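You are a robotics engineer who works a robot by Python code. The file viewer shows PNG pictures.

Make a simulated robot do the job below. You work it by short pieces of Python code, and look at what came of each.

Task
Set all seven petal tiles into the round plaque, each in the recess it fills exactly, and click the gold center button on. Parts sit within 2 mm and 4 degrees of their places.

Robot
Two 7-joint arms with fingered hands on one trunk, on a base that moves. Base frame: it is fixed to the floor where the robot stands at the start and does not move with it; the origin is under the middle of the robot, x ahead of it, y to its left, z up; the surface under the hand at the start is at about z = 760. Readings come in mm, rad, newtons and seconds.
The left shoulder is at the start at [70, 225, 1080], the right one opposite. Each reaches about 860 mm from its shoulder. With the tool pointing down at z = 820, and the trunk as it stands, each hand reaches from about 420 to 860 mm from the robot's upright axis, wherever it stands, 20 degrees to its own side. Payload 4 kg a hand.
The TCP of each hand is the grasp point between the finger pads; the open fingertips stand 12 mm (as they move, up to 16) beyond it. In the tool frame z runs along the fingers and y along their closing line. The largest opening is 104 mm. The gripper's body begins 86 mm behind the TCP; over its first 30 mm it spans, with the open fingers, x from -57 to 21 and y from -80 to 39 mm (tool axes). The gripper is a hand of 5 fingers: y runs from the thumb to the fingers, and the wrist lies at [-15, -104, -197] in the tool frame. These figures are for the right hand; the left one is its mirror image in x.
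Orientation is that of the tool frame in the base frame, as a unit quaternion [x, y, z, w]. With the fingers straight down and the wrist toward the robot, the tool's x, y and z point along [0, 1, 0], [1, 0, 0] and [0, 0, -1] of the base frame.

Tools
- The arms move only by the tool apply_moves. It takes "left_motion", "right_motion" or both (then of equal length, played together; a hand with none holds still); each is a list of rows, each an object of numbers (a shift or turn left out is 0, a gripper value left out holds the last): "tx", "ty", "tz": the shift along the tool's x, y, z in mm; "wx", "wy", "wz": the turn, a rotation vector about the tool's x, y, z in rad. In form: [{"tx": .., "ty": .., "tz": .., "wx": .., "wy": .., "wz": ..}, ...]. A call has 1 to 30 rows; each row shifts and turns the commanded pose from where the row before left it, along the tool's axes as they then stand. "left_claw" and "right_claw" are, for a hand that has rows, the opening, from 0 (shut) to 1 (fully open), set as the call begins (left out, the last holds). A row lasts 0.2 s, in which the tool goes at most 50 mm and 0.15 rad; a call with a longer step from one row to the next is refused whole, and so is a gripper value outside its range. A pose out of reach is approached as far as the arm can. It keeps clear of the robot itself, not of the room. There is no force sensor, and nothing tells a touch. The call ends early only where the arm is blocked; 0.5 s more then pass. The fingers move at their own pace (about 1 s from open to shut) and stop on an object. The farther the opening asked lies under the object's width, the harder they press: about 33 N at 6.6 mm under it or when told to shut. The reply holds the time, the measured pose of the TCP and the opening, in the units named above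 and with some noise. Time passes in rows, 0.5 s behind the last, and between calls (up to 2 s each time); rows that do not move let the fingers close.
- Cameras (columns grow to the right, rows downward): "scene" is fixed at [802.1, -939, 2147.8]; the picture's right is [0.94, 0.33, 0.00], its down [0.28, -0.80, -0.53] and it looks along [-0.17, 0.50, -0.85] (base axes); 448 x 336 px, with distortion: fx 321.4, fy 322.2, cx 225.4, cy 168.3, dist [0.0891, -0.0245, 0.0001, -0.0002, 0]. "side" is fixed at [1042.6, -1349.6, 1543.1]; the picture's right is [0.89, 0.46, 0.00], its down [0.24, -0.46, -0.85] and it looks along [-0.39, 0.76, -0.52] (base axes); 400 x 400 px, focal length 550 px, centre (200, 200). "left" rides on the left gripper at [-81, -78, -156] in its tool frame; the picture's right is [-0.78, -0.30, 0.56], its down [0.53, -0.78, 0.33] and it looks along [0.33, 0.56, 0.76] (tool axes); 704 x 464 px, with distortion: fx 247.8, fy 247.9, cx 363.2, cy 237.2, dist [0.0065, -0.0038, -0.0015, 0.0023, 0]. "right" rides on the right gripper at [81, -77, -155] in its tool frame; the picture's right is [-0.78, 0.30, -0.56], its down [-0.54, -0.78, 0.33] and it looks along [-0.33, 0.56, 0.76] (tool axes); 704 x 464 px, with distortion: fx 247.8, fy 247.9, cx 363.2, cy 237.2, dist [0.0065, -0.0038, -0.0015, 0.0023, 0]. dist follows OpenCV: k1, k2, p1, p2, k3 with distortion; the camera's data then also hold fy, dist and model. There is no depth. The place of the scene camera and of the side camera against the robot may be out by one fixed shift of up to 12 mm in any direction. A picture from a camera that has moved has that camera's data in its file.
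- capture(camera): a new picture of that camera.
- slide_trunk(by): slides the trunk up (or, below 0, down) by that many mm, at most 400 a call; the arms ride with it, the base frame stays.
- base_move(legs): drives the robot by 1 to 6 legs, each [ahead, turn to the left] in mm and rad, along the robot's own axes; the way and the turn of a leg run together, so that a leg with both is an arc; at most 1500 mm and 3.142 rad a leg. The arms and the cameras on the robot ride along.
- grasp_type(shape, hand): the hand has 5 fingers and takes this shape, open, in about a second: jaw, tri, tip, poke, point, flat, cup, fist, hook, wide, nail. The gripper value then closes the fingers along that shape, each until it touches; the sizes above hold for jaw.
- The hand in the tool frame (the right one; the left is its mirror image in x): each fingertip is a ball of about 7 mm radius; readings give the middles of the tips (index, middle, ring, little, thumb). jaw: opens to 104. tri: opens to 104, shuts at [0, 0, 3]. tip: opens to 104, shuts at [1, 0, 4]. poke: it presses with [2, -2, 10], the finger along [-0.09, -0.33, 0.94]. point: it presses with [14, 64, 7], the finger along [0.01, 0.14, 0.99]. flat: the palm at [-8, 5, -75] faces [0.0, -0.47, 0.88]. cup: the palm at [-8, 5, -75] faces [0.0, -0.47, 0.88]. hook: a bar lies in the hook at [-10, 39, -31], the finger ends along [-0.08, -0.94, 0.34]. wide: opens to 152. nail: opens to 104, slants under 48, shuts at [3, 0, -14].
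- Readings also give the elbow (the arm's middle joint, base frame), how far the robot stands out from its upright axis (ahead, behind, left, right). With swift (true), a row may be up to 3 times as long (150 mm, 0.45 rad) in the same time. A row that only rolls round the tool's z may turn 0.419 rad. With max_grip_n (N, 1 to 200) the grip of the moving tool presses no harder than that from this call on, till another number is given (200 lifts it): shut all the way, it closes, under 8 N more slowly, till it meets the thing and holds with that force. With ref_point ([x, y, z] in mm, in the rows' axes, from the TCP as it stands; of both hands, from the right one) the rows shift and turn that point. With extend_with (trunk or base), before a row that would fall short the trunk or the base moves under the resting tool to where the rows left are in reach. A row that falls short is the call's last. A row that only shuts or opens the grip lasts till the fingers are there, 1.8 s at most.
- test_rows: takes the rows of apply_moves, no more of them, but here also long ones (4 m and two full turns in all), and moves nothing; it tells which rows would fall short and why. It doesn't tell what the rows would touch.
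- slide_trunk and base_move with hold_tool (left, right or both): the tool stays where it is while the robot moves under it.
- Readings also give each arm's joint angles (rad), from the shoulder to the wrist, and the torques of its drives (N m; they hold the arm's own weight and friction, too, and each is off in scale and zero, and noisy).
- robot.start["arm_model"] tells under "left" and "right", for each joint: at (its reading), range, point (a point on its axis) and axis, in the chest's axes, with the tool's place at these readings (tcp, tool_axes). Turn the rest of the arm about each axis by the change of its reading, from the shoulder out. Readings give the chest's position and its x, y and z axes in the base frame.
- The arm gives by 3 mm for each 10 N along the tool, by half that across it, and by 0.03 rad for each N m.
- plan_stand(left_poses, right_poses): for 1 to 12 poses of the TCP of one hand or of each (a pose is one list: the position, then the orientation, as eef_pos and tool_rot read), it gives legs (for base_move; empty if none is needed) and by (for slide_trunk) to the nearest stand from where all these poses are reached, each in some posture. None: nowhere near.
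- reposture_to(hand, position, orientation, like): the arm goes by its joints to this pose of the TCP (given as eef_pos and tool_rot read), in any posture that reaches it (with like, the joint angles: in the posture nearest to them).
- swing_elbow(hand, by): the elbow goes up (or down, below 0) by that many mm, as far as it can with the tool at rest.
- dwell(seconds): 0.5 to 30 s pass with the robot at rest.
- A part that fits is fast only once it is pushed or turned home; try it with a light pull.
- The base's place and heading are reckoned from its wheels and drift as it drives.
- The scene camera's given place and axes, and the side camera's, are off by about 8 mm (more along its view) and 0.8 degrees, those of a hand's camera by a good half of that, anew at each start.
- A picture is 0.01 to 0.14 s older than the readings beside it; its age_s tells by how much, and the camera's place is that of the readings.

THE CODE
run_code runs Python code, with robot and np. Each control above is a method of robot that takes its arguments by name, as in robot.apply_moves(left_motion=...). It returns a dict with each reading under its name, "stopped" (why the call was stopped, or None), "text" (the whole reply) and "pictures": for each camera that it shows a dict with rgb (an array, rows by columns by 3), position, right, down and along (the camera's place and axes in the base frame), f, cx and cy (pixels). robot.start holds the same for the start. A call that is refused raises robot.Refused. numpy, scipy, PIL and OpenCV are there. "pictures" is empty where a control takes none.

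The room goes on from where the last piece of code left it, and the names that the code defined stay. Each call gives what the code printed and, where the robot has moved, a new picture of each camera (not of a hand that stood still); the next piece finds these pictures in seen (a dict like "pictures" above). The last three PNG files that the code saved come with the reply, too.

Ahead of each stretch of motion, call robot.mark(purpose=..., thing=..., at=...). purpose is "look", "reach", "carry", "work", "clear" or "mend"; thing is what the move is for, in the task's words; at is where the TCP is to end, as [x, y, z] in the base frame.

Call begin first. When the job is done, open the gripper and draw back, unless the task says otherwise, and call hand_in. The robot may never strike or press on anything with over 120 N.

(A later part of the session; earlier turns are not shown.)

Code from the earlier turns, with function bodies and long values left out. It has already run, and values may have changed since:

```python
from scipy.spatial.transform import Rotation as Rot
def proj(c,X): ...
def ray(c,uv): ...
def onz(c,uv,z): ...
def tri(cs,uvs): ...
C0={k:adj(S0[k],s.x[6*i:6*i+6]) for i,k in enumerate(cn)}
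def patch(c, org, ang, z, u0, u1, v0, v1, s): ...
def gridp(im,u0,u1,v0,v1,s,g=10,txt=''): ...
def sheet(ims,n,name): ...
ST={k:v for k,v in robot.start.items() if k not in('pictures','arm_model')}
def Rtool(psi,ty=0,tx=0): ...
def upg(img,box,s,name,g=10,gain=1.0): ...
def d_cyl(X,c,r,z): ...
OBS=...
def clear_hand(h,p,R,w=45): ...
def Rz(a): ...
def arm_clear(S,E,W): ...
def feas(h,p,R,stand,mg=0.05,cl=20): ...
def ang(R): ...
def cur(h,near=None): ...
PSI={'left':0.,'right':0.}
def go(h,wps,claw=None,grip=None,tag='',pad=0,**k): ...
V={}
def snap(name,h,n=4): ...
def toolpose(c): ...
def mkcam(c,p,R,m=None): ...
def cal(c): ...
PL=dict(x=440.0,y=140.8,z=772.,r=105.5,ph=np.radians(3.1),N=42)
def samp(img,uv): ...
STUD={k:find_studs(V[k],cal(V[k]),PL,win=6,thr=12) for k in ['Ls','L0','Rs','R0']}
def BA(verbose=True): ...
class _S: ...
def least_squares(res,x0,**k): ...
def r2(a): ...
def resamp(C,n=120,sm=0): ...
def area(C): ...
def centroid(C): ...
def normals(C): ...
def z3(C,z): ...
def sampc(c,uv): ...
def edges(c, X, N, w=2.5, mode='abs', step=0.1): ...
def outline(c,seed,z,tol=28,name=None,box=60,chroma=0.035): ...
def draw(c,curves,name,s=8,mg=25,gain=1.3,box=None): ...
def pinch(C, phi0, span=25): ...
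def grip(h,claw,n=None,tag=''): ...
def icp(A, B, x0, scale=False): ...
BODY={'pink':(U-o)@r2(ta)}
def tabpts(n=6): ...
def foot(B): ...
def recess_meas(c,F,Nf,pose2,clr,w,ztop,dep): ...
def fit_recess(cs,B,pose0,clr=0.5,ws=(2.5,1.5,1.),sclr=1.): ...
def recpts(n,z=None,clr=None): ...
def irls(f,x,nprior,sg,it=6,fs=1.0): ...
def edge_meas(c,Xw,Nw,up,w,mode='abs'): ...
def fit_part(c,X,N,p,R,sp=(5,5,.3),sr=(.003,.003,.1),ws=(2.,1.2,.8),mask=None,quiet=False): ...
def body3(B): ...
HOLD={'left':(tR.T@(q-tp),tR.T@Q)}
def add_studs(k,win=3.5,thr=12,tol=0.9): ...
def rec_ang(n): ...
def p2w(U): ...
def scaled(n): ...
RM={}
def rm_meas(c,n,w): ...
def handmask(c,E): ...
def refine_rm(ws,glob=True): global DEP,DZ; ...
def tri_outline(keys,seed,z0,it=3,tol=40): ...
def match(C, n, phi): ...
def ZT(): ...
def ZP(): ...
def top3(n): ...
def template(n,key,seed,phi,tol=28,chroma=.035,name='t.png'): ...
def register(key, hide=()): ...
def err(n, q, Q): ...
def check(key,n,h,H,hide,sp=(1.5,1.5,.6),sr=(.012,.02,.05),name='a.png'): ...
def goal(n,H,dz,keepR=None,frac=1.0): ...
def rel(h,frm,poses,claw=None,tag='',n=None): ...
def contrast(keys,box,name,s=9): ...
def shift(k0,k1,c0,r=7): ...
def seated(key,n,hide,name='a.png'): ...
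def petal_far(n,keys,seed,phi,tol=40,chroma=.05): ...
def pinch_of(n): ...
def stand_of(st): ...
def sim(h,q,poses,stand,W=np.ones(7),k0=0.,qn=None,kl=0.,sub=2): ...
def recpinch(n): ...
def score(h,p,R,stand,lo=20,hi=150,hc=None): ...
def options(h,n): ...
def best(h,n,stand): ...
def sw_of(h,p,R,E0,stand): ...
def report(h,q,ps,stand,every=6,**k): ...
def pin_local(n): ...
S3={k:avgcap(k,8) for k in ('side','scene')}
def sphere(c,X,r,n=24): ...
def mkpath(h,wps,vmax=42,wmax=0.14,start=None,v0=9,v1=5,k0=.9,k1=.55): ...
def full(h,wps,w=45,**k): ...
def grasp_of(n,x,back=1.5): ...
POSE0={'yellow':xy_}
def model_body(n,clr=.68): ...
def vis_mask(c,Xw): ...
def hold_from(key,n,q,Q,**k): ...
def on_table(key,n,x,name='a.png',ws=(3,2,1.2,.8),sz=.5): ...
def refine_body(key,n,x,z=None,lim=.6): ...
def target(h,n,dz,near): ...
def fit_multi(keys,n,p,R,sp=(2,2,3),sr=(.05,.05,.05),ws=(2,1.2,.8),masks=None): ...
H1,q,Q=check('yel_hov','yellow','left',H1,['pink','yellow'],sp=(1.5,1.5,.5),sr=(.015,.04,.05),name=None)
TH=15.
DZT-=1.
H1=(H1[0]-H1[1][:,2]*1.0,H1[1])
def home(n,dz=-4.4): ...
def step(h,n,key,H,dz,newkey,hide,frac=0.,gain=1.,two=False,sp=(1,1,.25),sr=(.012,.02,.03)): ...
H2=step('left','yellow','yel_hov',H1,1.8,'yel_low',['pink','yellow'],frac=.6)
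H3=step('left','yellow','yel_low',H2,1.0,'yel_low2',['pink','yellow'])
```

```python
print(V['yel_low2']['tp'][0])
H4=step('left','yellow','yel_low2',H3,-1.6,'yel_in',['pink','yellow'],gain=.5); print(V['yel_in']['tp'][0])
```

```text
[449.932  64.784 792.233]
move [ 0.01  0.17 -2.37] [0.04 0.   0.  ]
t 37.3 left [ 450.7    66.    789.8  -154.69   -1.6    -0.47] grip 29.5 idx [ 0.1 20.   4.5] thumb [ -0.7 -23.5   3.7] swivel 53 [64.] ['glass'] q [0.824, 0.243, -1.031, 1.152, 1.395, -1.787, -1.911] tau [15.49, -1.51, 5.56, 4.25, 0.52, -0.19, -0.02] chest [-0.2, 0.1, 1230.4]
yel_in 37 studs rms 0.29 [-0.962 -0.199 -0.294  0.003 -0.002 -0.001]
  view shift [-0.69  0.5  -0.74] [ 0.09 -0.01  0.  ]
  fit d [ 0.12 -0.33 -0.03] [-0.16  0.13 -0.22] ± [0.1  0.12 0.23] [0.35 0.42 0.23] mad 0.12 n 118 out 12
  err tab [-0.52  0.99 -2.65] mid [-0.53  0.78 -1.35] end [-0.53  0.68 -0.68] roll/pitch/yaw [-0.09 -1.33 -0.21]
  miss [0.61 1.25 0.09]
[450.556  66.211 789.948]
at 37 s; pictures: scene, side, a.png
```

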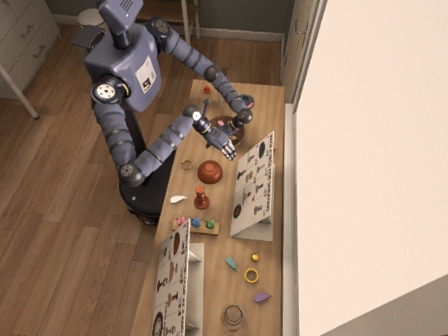

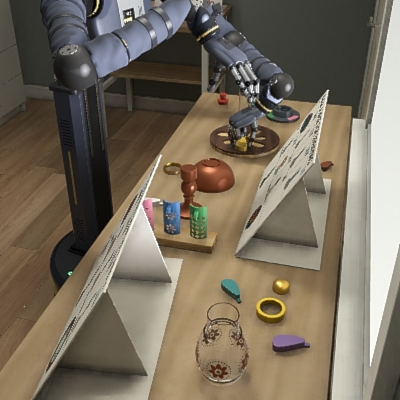

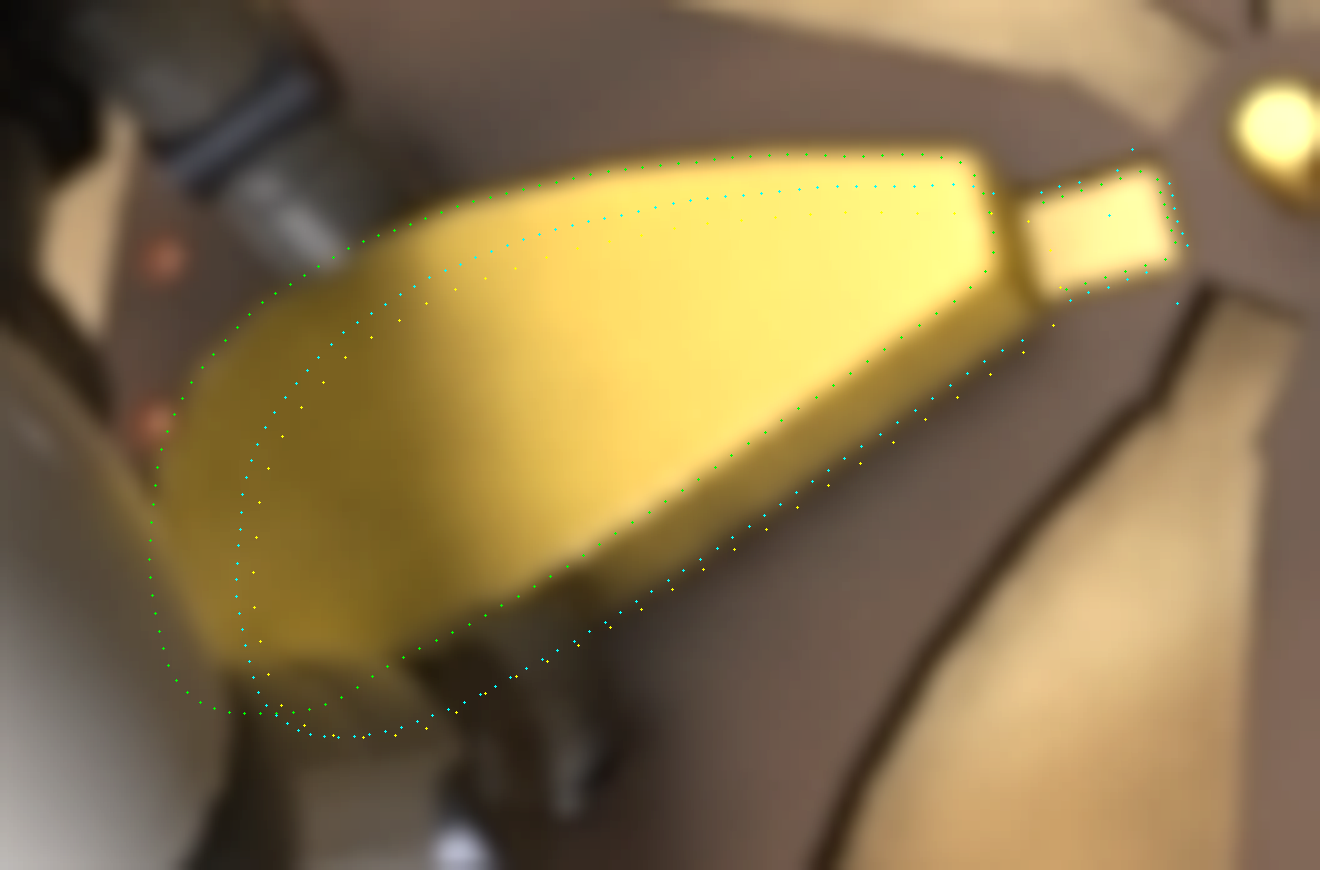

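```python
def seated(key,n,hide,name='a.png'):
    register(key,hide); c=cal(V[key]); p,A=home(n); X,N=top3(n)
    q,Q=fit_part(c,X,N,p,A,sp=(.7,.7,3),sr=(.08,.05,.02),ws=(2.5,1.5,1,.8),mask=vis_mask(c,p+X@A.T)); err(n,q,Q)
    if name: draw(c,[(p+X@A.T,(0,255,0)),(z3(p2w(RM[n][0]),ZP()),(0,255,255))],name,s=9,mg=14)
robot.mark(purpose='clear',thing='yellow petal tile',at=[450.5,66.,790.])
r=grip('left',0.42,None,'release yellow'); snap('yel_rel','left',6); seated('yel_rel','yellow',['pink','yellow'])
```

```text
t 38.8 left [ 450.2    66.3   790.1  -154.84   -1.6    -0.47] grip 44.3 idx [-0.6 29.7  4. ] thumb [ -0.1 -29.3   3.5] swivel 53 [64.] ['glass'] q [0.822, 0.241, -1.033, 1.154, 1.393, -1.787, -1.909] tau [15.05, -2.03, 5.39, 4.24, 0.65, -0.28, -0.01] chest [-0.2, 0.1, 1230.4]
yel_rel 36 studs rms 0.31 [ 0.361 -1.044  0.022  0.002 -0.002  0.   ]
  view shift [ 0.75 -0.52 -0.41] [0.07 0.   0.06]
  fit d [0.77 0.49 0.14] [-0.54  1.13  0.2 ] ± [0.18 0.22 0.54] [0.51 0.42 0.24] mad 0.09 n 124 out 9
  err tab [-0.23  0.42 -4.42] mid [-0.24  0.61 -4.21] end [-0.25  0.72 -4.15] roll/pitch/yaw [-1.22 -0.26  0.2 ]
at 39 s; pictures: scene, left, side, a.png
```

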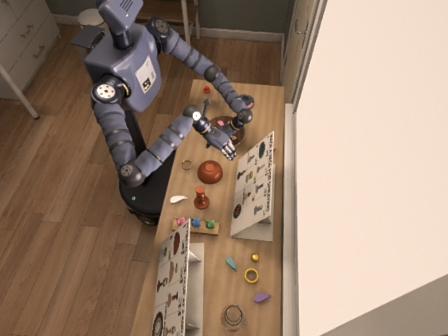

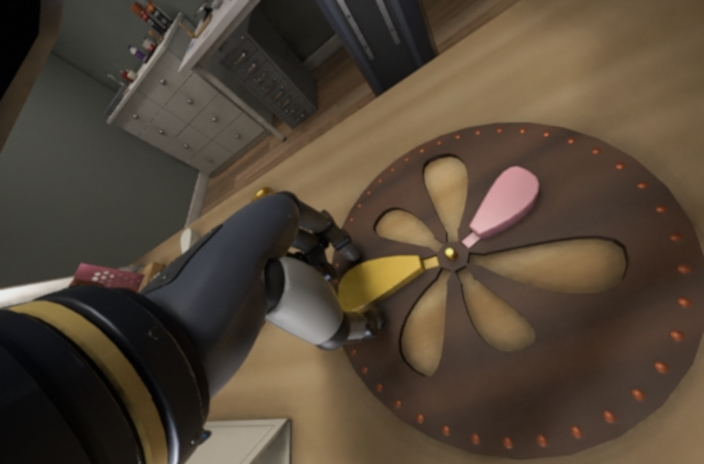

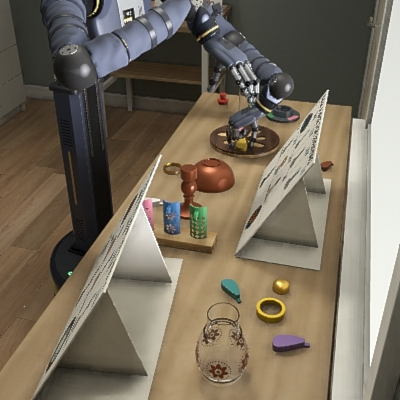

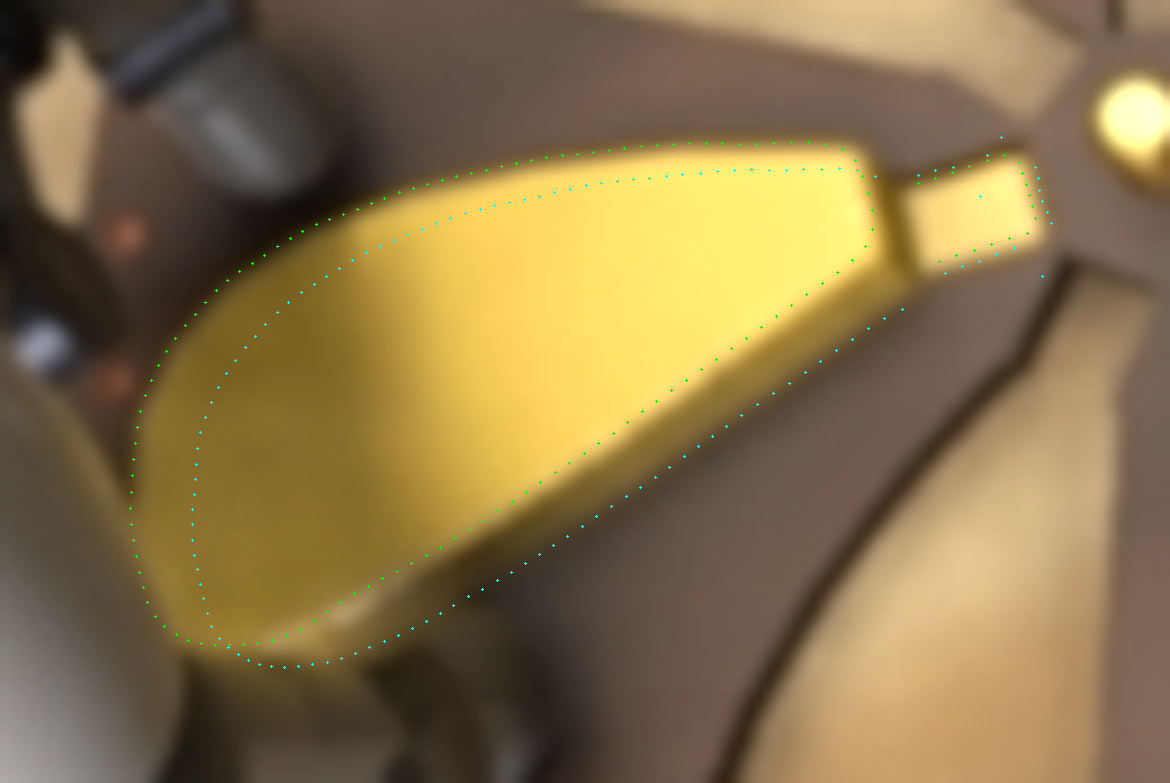

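```python
x0=np.r_[np.array([348,425.])-r2(np.radians(-63))@(66,2),np.radians(-63)]
ims=[]
for k in ('pink_pre','pink_at','L0'):
    ims.append(gridp(patch(cal(V[k]),(345,435),-90,ZT()+TH,-70,110,-70,70,3),-70,110,-70,70,3,txt=k))
c=dict(C0['scene']); c['rgb']=S3['scene']['rgb']; ims.append(gridp(patch(c,(345,435),-90,ZT()+TH,-70,110,-70,70,3),-70,110,-70,70,3,txt='scene'))
sheet(ims,2,'a.png')
upg(V['pink_hov']['rgb'],(100,190,230,280),8,'b.png',gain=1.8)
upg(V['pink_at']['rgb'],(200,300,330,400),8,'c.png',gain=1.8)
```

```text
at 39 s; pictures: a.png, b.png, c.png
```

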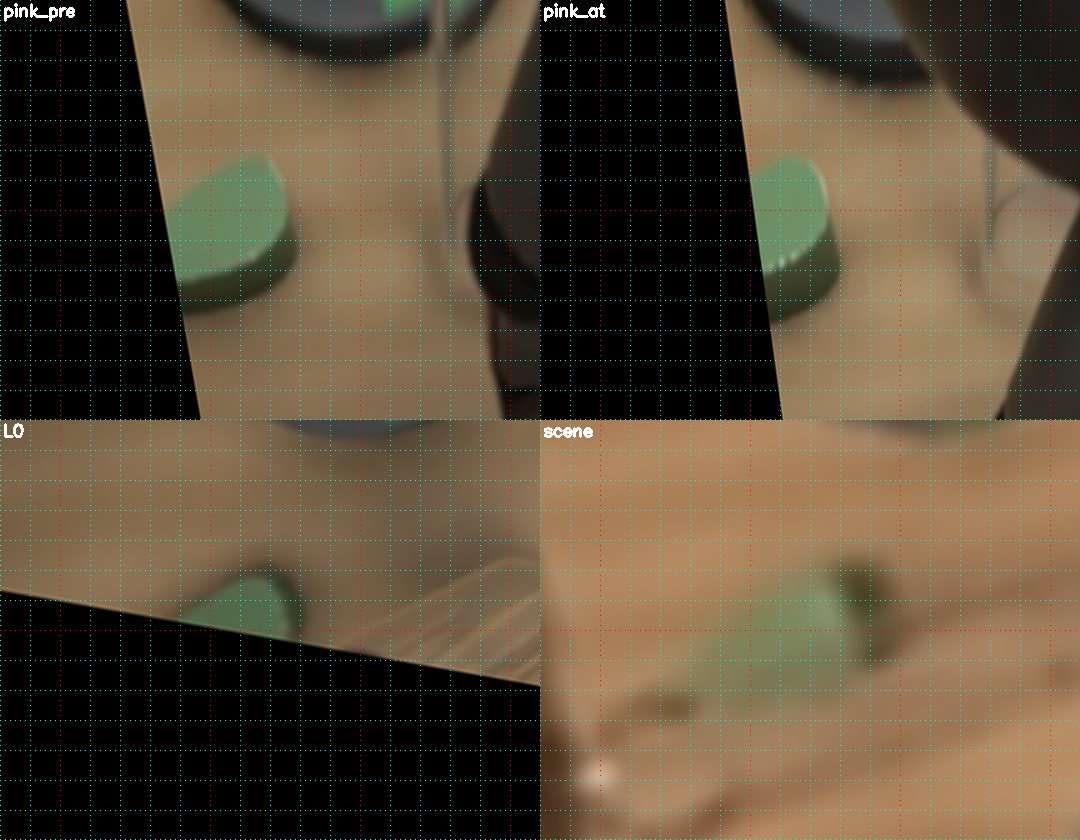

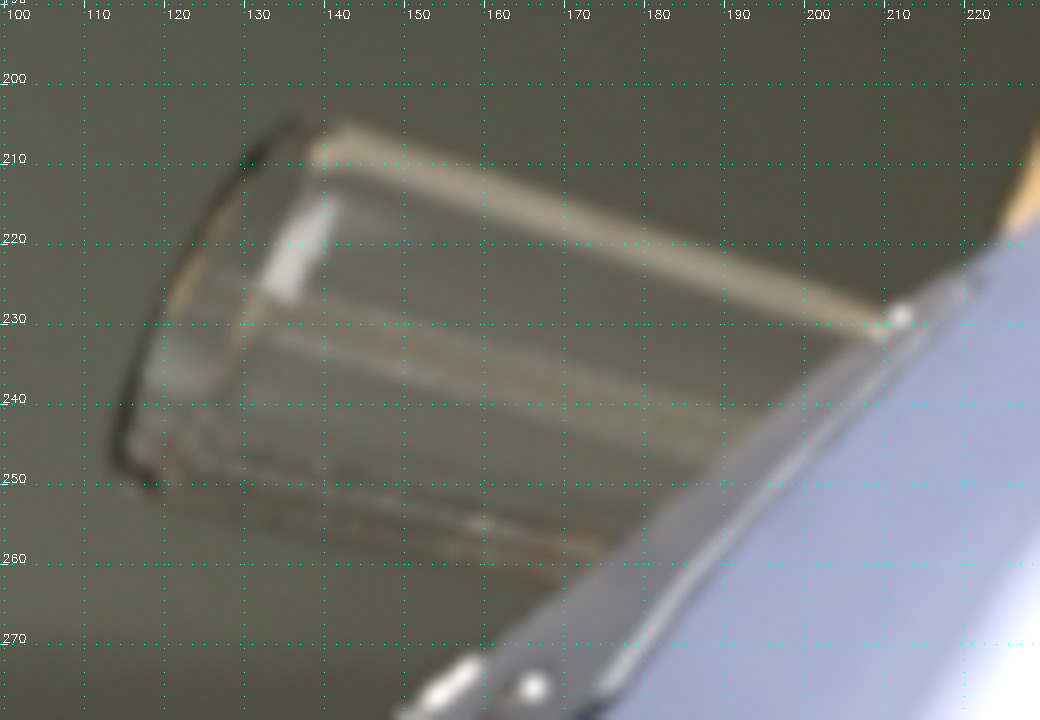

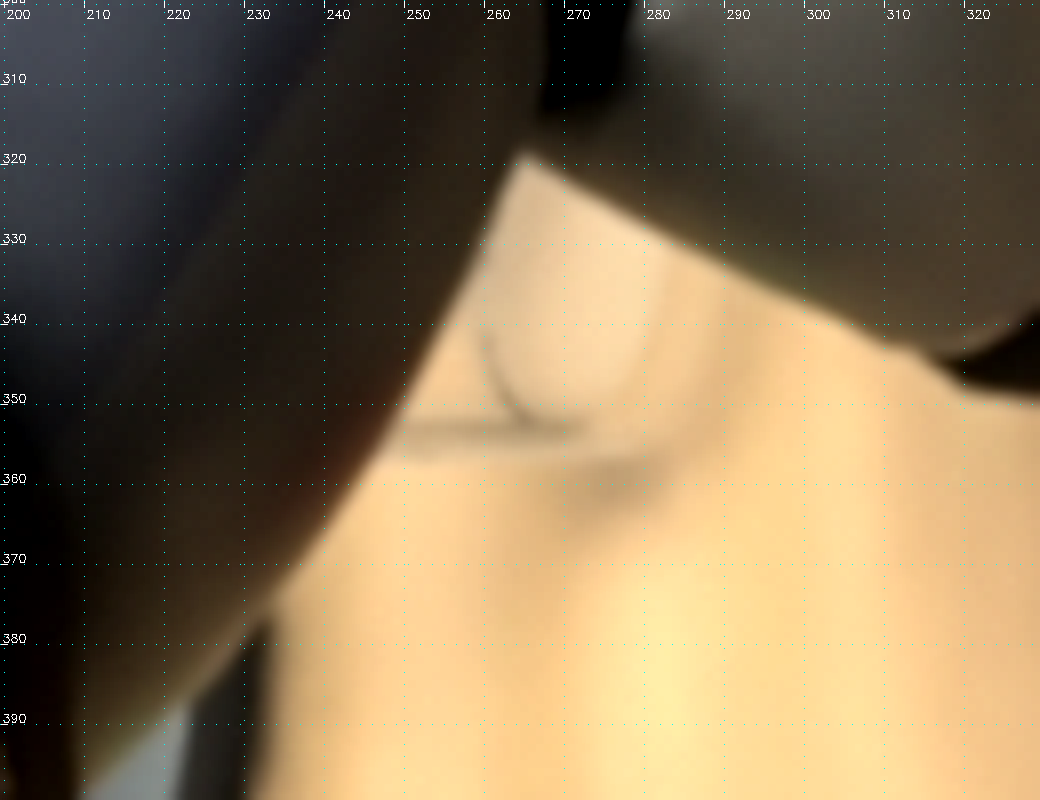

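```python
gt=tri([cal(V['pink_hov']),C0['scene']],[(126.5,227),(220.7,84.8)]); print('glass top',gt, onz(cal(V['L0']),(492,442),762),onz(cal(V['pink_at']),(276,335),761))
c=cal(V['pink_hov']); d=np.linalg.norm(gt-c['position']); p_,v=ray(c,[(137,204),(116,250)]); print('dia',d*np.arccos(v[0]@v[1]))
def fit_table(keys,n,x,ws=(4,2.5,1.5,1)):
    X,N=top3(n); cs=[cal(V[k]) for k in keys]; x=np.array(x,float); ctr=X.mean(0)[:2]
    P=lambda x:(np.r_[x[:2],ZT()],Rz(x[2]))
    for w in ws:
        q,Q=P(x); M=[]
        for c in cs:
            E,nn,wt=edge_meas(c,q+X@Q.T,N@Q.T,Q[:,2],w); u=proj(c,q+X@Q.T); wt=wt*(u[:,0]>4)*(u[:,0]<699)*(u[:,1]>4)*(u[:,1]<459); M.append((E,nn,wt))
        def f(x): q,Q=P(x); return np.concatenate([np.nan_to_num(((proj(c,q+X@Q.T)-E)*nn).sum(1))*wt/.5 for c,(E,nn,wt) in zip(cs,M)])
        x,rr,s_=irls(f,x,0,[1,1,.02])
    print(n,x[:2].round(1),'%.1f'%np.degrees(x[2]),'±',s_.round(3)); return x
a=np.radians(-68); x0=np.r_[np.array([340,430.])-r2(a)@(66,2),a]
xg=fit_table(['pink_pre','pink_at','L0'],'green',x0); POSE0['green']=xg; gp,phi,w=grasp_of('green',xg,2.5); print(gp,phi,w)
q,Q=np.r_[xg[:2],ZT()],Rz(xg[2]); draw(cal(V['pink_pre']),[(q+top3('green')[0]@Q.T,(255,0,0))],'a.png',s=8,box=(280,390,380,464))
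OBS['glass']=lambda X:d_cyl(X,(347,337),21,902); OBS['holder']=lambda X:np.minimum(d_cyl(X,(468,388),60,771),d_cyl(X,(468,388),33,791))
for t in (0,10,15,20,25): print(t,clear_hand('left',(*gp,775.5),Rtool(phi-90,t)),clear_hand('left',(*gp,850),Rtool(phi-90,t)),feas('left',(*gp,775.5),Rtool(phi-90,t),stand_of(ST)))
```

```text
glass top [347.874 322.25  911.301] [[347.883 340.35  762.   ]] [[347.006 338.351 761.   ]]
dia 39.70937440818174
green [315.3 488.7] -68.3 ± [0.683 0.352 0.011]
[341.071 429.55 ] -56.32570126391526 31.04763230290955
0 (11, 'glass') (14, 'glass') ('J', [(65, 135)], 'C', [(65, 135)], 'q4 1.41')
10 (22, 'glass') (22, 'glass') ('J', [(65, 135)], 'C', [(65, 135)], 'q4 1.40')
15 (26, 'glass') (27, 'glass') ('J', [(60, 135)], 'C', [(60, 135)], 'q4 1.39')
20 (31, 'glass') (32, 'glass') ('J', [(60, 125)], 'C', [(60, 125)], 'q4 1.37')
25 (35, 'glass') (37, 'glass') ('J', [(60, 110)], 'C', [(60, 110)], 'q4 1.34')
at 39 s; pictures: a.png
```

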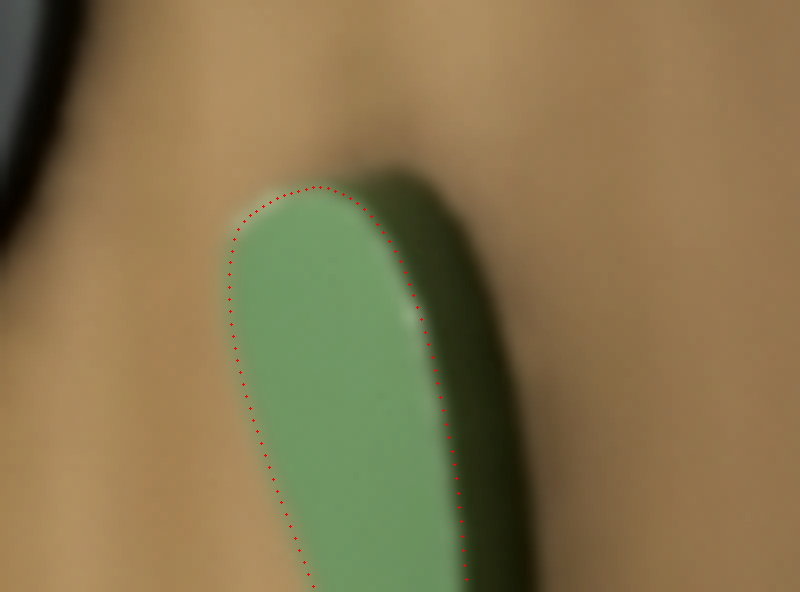

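```python
OBS['glass']=lambda X:d_cyl(X,(347.5,338),21,911)
s0=cur('left',PSI['left']); psi=phi-90; tl=10
wps=[(s0[0]+1,s0[1]+2,815,s0[3],s0[4]),(470,200,838,-151,4),(470,370,838,-148,9),(410,462,832,psi,tl),(gp[0]+4,gp[1]+6,812,psi,tl),(gp[0],gp[1],795,psi,tl),(gp[0],gp[1],775.8,psi,tl)]
ps,out=full('left',wps,w=50); print(np.c_[out.round(),[clear_hand('left',p,R,50)[0] for p,R in ps]])
o=sim('left',ST['left_joint angles'],ps,stand_of(ST),W=np.array([1,1,1,1,3,3,3.])); print([(pts[3].round().tolist(),round(arm_clear(pts[1],pts[3][None],pts[5])[0][0])) for qq,pts in o[::2]])
```

```text
17 rows; min clearance (21, 'glass') at row 14 | every row is in reach
   arm clearance (57, 'glass', 0) limit margin (np.float64(0.12), 'J6', 9) swivel [52, 64, 88, 94] q [ 0.4   1.17 -0.82  1.4   1.77 -1.57 -2.59]
[[ 451.   67.  804. -155.   -2.   -0.   87.]
 [ 455.   86.  825. -154.   -1.    0.  113.]
 [ 462.  125.  833. -153.    1.    0.  154.]
 [ 468.  165.  837. -152.    3.    0.  137.]
 [ 470.  206.  838. -151.    4.    0.  120.]
 [ 470.  246.  838. -150.    6.    0.   87.]
 [ 470.  287.  838. -149.    7.    0.   64.]
 [ 470.  328.  838. -149.    8.    0.   41.]
 [ 470.  369.  838. -148.    9.    0.   37.]
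 [ 460.  408.  837. -147.    9.    0.   36.]
 [ 439.  442.  835. -147.   10.    0.   46.]
 [ 406.  462.  831. -146.   10.    0.   62.]
 [ 368.  449.  824. -146.   10.    0.   45.]
 [ 344.  435.  810. -146.   10.    0.   26.]
 [ 341.  430.  793. -146.   10.    0.   21.]
 [ 341.  430.  782. -146.   10.    0.   21.]
 [ 341.  430.  776. -146.   10.    0.   21.]]
[([316.0, 291.0, 1020.0], 57), ([307.0, 341.0, 1032.0], 65), ([284.0, 395.0, 1045.0], 77), ([259.0, 437.0, 1061.0], 96), ([243.0, 461.0, 1077.0], 124), ([213.0, 489.0, 1093.0], 152), ([150.0, 526.0, 1119.0], 165), ([136.0, 529.0, 1119.0], 132), ([139.0, 525.0, 1109.0], 123)]
at 39 s; pictures: scene, side
```

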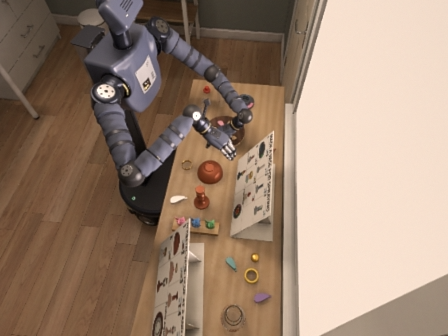

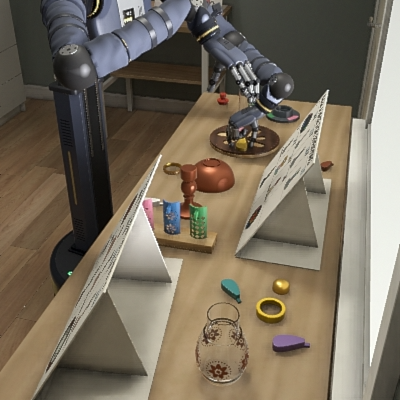

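```python
wps=[(s0[0]+1,s0[1]+2,815,s0[3],s0[4]),(476,200,838,-151,4),(480,370,838,-148,9),(412,466,832,psi,tl),(gp[0]+4,gp[1]+8,812,psi,tl),(gp[0],gp[1],795,psi,tl),(gp[0],gp[1],775.8,psi,tl)]
robot.mark(purpose='reach',thing='green petal tile',at=[float(gp[0]),float(gp[1]),775.8])
r=go('left',wps,claw=.46,tag='at green'); c=snap('grn_at','left',6); print(toolpose(c)[0])
H,x=on_table('grn_at','green',xg)
```

```text
t 42.5 left [ 341.1   428.9   775.   -146.4     9.91   -0.28] grip 47.7 idx [-0.5 31.1  3.8] thumb [  0.5 -31.8   2.9] swivel 94 [122.] ['glass'] q [0.408, 1.173, -0.834, 1.407, 1.775, -1.574, -2.585] tau [7.56, 12.15, 6.32, 2.19, 0.43, -0.45, 0.09] chest [-0.2, 0.3, 1230.3]
[340.394 428.12  775.025]
  fit d [ 0.75 -0.37 -0.17] [ 0.04 -0.01 -0.06] ± [0.06 0.21 0.24] [0.11 0.11 0.13] mad 0.17 n 137 out 8
  pose [316.1 488.3] -68.38 z 759.53 widest in tool [-0.3 -1.9 15.7] phi -56.4
at 43 s; pictures: scene, left, side, a.png
```

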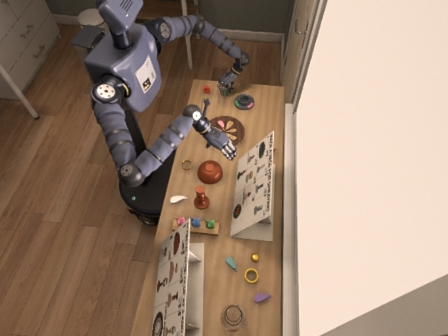

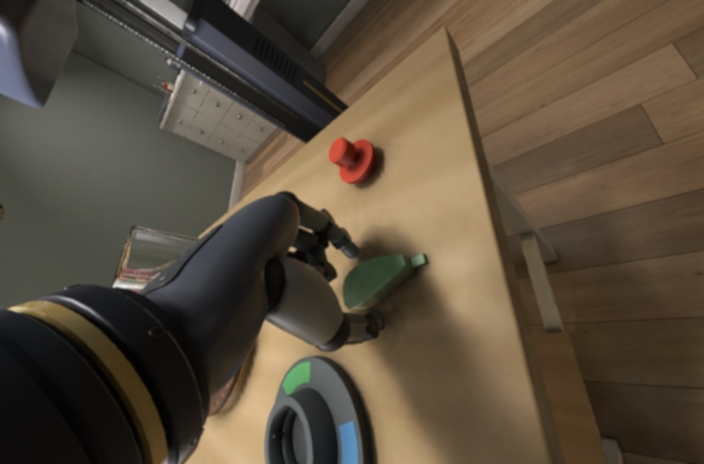

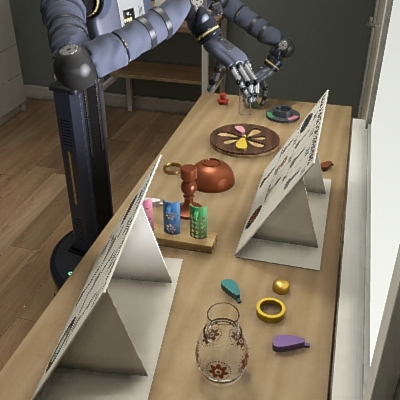

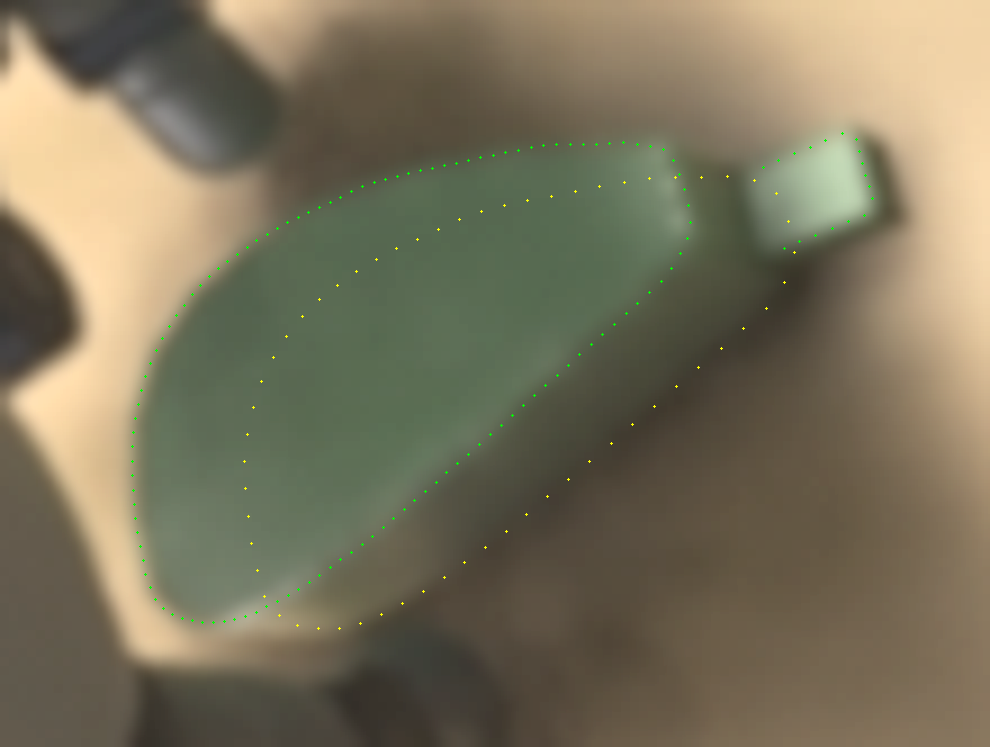

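```python
refine_body('grn_at','green',x,759.55,lim=.4)
r=grip('left',0,10,'close green'); snap('grn_closed','left',6); print(toolpose(V['grn_closed'])[0])
H,x=on_table('grn_closed','green',x); HOLD['left']=H
T=target('left','green',4.5,0); print(T); s0=cur('left',PSI['left'])
wps=[(s0[0]+1,s0[1]+3,805,s0[3],10),(400,470,835,-140,10),(485,440,845,-115,10),(515,330,845,-65,10),(T[0]+15,T[1]+12,822,T[3]-10,T[4],T[5]),(T[0],T[1],806,T[3],T[4],T[5]),T]
ps,out=full('left',wps,w=31); print(np.c_[out.round(),[clear_hand('left',p,R,31)[0] for p,R in ps]])
o=sim('left',ST['left_joint angles'],ps,stand_of(ST),W=np.array([1,1,1,1,3,3,3.])); print([(pts[3].round().tolist(),round(arm_clear(pts[1],pts[3][None],pts[5])[0][0])) for qq,pts in o[::2]])
```

```text
tab [ 0.158 -0.431]  green pose [-0.1 -0.1] 0.12 clr 0.70 rms 0.14 u range 21.43 86.35
  (frame shift [-0.078 -0.127  0.002  0.704] )
t 44.2 left [ 341.8   427.9   775.5  -146.41    9.86   -0.18] grip 25.1 idx [-0.7 19.4  4.2] thumb [ -0.4 -21.1   2.5] swivel 94 [122.] ['glass'] q [0.41, 1.175, -0.834, 1.407, 1.775, -1.574, -2.583] tau [7.73, 11.04, 6.25, 2.03, 0.5, -0.5, 0.01] chest [-0.3, 0.2, 1230.3]
[340.978 428.302 775.02 ]
  fit d [-0.46 -0.94 -1.39] [ 0.08 -0.07 -2.37] ± [0.07 0.23 0.27] [0.11 0.11 0.15] mad 0.29 n 132 out 25
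  pose [317.6 488.2] -70.76 z 758.33 widest in tool [-0.3  0.3 16.9] phi -58.8
[444.37  198.024 798.044   2.119   9.926  -0.241]
24 rows; min clearance (20, 'glass') at row 0 | every row is in reach
   arm clearance (63, 'glass', 23) limit margin (np.float64(0.22), 'J6', 3) swivel [94, 74, 80, 64, 52] q [ 0.27  0.69 -0.86  2.07  0.02 -1.44  0.95]
[[ 342.  429.  790. -146.   10.   -0.   20.]
 [ 351.  440.  817. -146.   10.    0.   33.]
 [ 382.  464.  831. -142.   10.    0.   65.]
 [ 421.  468.  839. -136.   10.    0.   64.]
 [ 453.  459.  842. -128.   10.    0.   49.]
 [ 476.  448.  845. -120.   10.    0.   44.]
 [ 488.  436.  845. -112.   10.    0.   44.]
 [ 496.  421.  845. -104.   10.    0.   44.]
 [ 502.  404.  845.  -96.   10.    0.   44.]
 [ 508.  386.  845.  -89.   10.    0.   45.]
 [ 512.  366.  845.  -81.   10.    0.   45.]
 [ 514.  347.  845.  -73.   10.    0.   45.]
 [ 515.  330.  845.  -65.   10.   -0.   48.]
 [ 513.  312.  844.  -57.   10.   -0.   53.]
 [ 508.  294.  843.  -49.   10.   -0.   62.]
 [ 501.  275.  841.  -41.   10.   -0.   70.]
 [ 492.  258.  837.  -33.   10.   -0.   68.]
 [ 482.  241.  833.  -25.   10.   -0.   71.]
 [ 472.  225.  829.  -17.   10.   -0.   78.]
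 [ 461.  212.  823.   -9.   10.   -0.   88.]
 [ 453.  204.  818.   -3.   10.   -0.   96.]
 [ 447.  200.  813.    1.   10.   -0.  100.]
 [ 444.  198.  805.    2.   10.   -0.  100.]
 [ 444.  198.  798.    2.   10.   -0.   99.]]
[([136.0, 527.0, 1113.0], 129), ([156.0, 523.0, 1115.0], 180), ([202.0, 497.0, 1097.0], 158), ([207.0, 493.0, 1093.0], 153), ([189.0, 501.0, 1093.0], 162), ([172.0, 509.0, 1095.0], 144), ([162.0, 512.0, 1095.0], 119), ([158.0, 511.0, 1089.0], 94), ([157.0, 498.0, 1065.0], 80), ([160.0, 472.0, 1030.0], 71), ([164.0, 441.0, 998.0], 68), ([161.0, 429.0, 987.0], 65)]
at 44 s; pictures: scene, left, side, a.png
```

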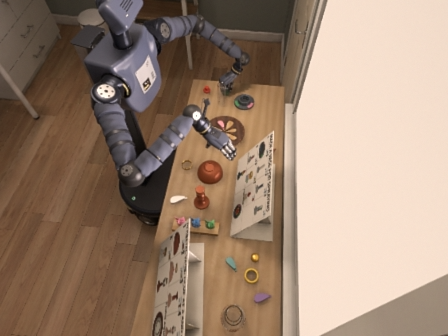

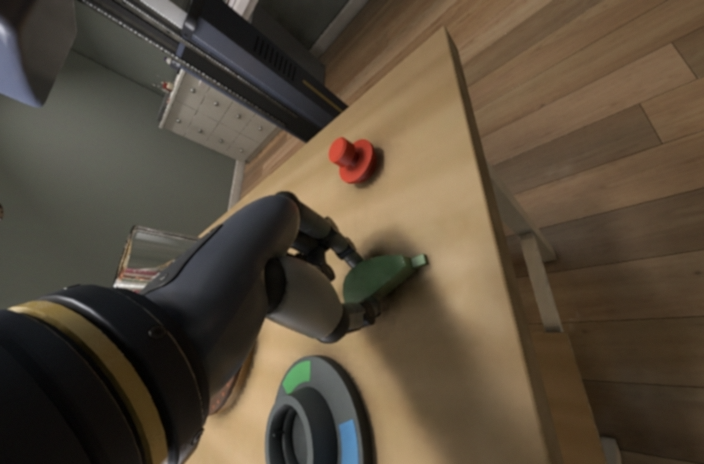

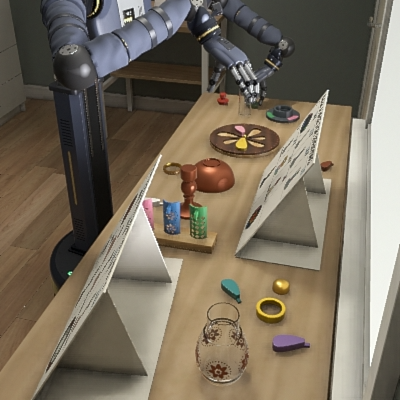

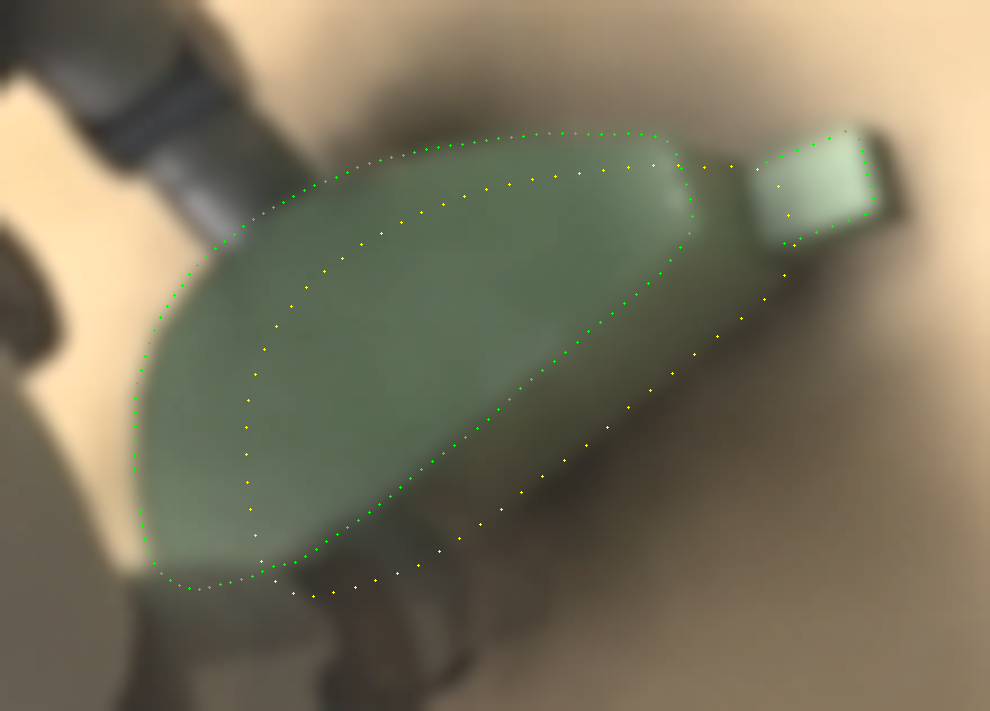

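```python
def vis_mask(c,Xw):
    u=proj(c,Xw); h=c['hand']; th=np.array(c['st'][h+'_fingertips'][4],float); th[0]=0; th[2]=3.2; c0=mkcam(c,np.zeros(3),np.eye(3)); m=np.ones(len(u),bool)
    for d,r in (((0,0,0),10),((0,-2,-8),11),((0,-4,-16),11.5),((0,-6,-24),11.5),((0,-8,-32),12),((0,-10,-42),15),((0,-12,-52),19),((0,-13,-62),21)):
        X=th+d; uc=proj(c0,X); m&=np.linalg.norm(u-uc,axis=1)>r*248/np.linalg.norm(X-c0['position'])*1.05
    return m*1.
def show_fit(key,n,q,Q,name='a.png',rec=False):
    c=cal(V[key]); X=q+top3(n)[0]@Q.T; m=vis_mask(c,X)>0
    draw(c,[(X[m],(0,255,0)),(X[~m],(255,0,0)),(q+z3(BODY[n],0)[::2]@Q.T,(255,255,0))]+([(z3(p2w(RM[n][0]),ZP()),(0,255,255))] if rec else []),name,s=9,mg=14)
V['grn_closed']['tp']=toolpose(V['grn_at'])
H,x=on_table('grn_closed','green',np.array([316.1,488.3,np.radians(-68.4)]),name=None,ws=(1.8,1.2,.8),sz=.2); HOLD['left']=H
tp,tR=V['grn_closed']['tp']; show_fit('grn_closed','green',tp+tR@H[0],tR@H[1])
T=target('left','green',4.5,0); print(T)
```

```text
fit d [-0.52 -0.06 -0.15] [ 0.09 -0.03 -1.53] ± [0.09 0.16 0.19] [0.11 0.11 0.18] mad 0.27 n 98 out 15
  pose [316.8 488.8] -69.93 z 759.58 widest in tool [-0.6 -0.9 15.6] phi -57.9
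[445.519 198.605 796.822   1.39    9.979  -0.454]
at 44 s; pictures: a.png
```

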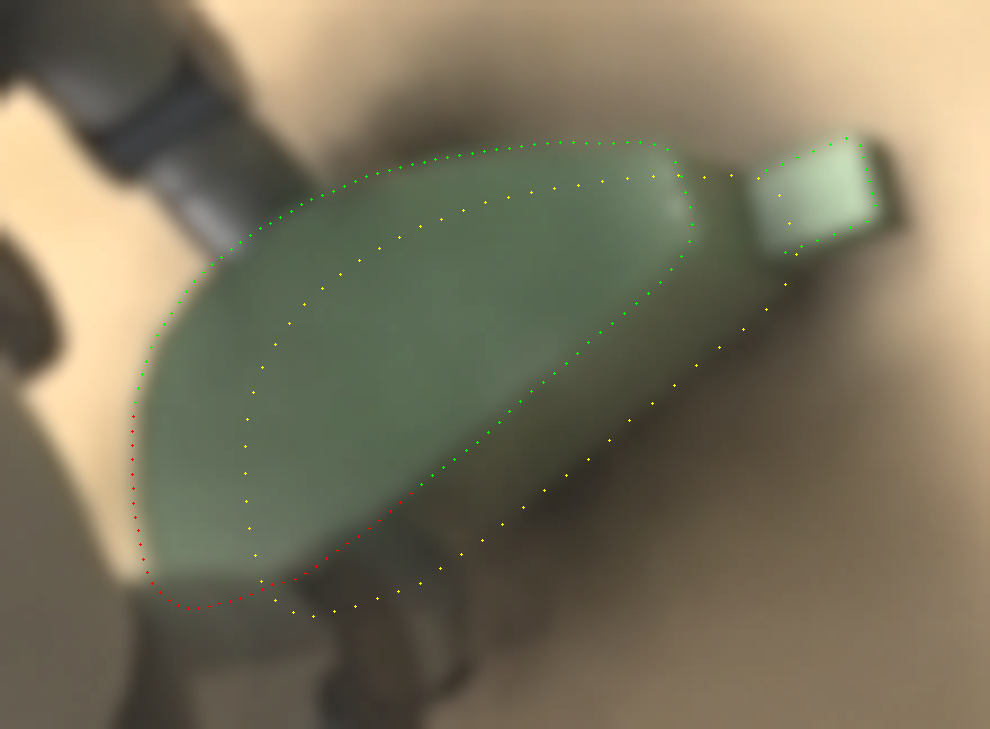

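```python
def vis_mask(c,Xw):
    u=proj(c,Xw); h=c['hand']; th=np.array(c['st'][h+'_fingertips'][4],float); th[0]=0; th[2]=3.2; c0=mkcam(c,np.zeros(3),np.eye(3)); m=np.ones(len(u),bool)
    for d,r in (((0,0,0),10),((0,-2,-8),11),((0,-4,-16),11.5),((0,-6,-24),11.5),((0,-8,-32),11.5),((0,-10,-42),12.5),((0,-12,-52),14),((0,-13,-62),16)):
        X=th+d; uc=proj(c0,X); m&=np.linalg.norm(u-uc,axis=1)>r*248/np.linalg.norm(X-c0['position'])*1.05
    return m*1.
H,q,Q=hold_from('grn_closed','green',tp+tR@H[0],tR@H[1],sp=(2,2,.7),sr=(.04,.04,.05)); print(np.degrees(Rot.from_matrix(Rz(np.radians(69))@Q).as_rotvec()))
T=target('left','green',5.5,0)
wps=[(s0[0]+1,s0[1]+3,805,s0[3],10),(400,470,835,-140,10),(488,440,845,-115,10),(518,330,845,-65,10),(T[0]+15,T[1]+12,822,T[3]-10,T[4],T[5]),(T[0],T[1],808,T[3],T[4],T[5]),T]
robot.mark(purpose='carry',thing='green petal tile',at=[float(T[0]),float(T[1]),790.])
r=go('left',wps,tag='hover green'); snap('grn_hov','left',6); print(toolpose(V['grn_hov'])[0])
H1,q,Q=check('grn_hov','green','left',H,['pink','yellow','green'],sp=(1.5,1.5,.6),sr=(.04,.04,.05),name=None); show_fit('grn_hov','green',q,Q,rec=True)
```

```text
fit d [-0.22 -0.25 -0.29] [ 0.95 -1.68 -0.11] ± [0.12 0.42 0.55] [0.36 0.45 0.23] mad 0.19 n 105 out 11
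[ 1.965  0.368 -1.037]
t 49.5 left [445.4  200.1  798.4    1.61   9.89  -0.79] grip 26.1 idx [-0.1 17.2  4.3] thumb [ -0.4 -21.1   2.5] swivel 46 [67.] ['glass'] q [0.169, 0.627, -0.731, 2.073, -0.028, -1.421, 0.84] tau [7.25, 3.62, 5.19, 6.16, -0.73, 0.46, 0.01] chest [0.5, -0.4, 1230.5]
[445.029 199.989 798.445]
grn_hov 37 studs rms 0.27 [ 0.736  0.022  0.836 -0.002  0.004 -0.001]
  view shift [ 0.02 -0.26  0.41] [-0.07  0.05 -0.06]
  fit d [-0.78 -0.6   0.32] [ 4.95 -1.29  2.21] ± [0.27 0.26 0.48] [0.43 0.44 0.26] mad 0.16 n 104 out 8
  err tab [ 1.77 -0.19  3.37] mid [1.48 1.73 7.5 ] end [1.25 2.76 9.74] roll/pitch/yaw [ 1.28 -4.77  2.32]
at 50 s; pictures: scene, left, side, a.png
```

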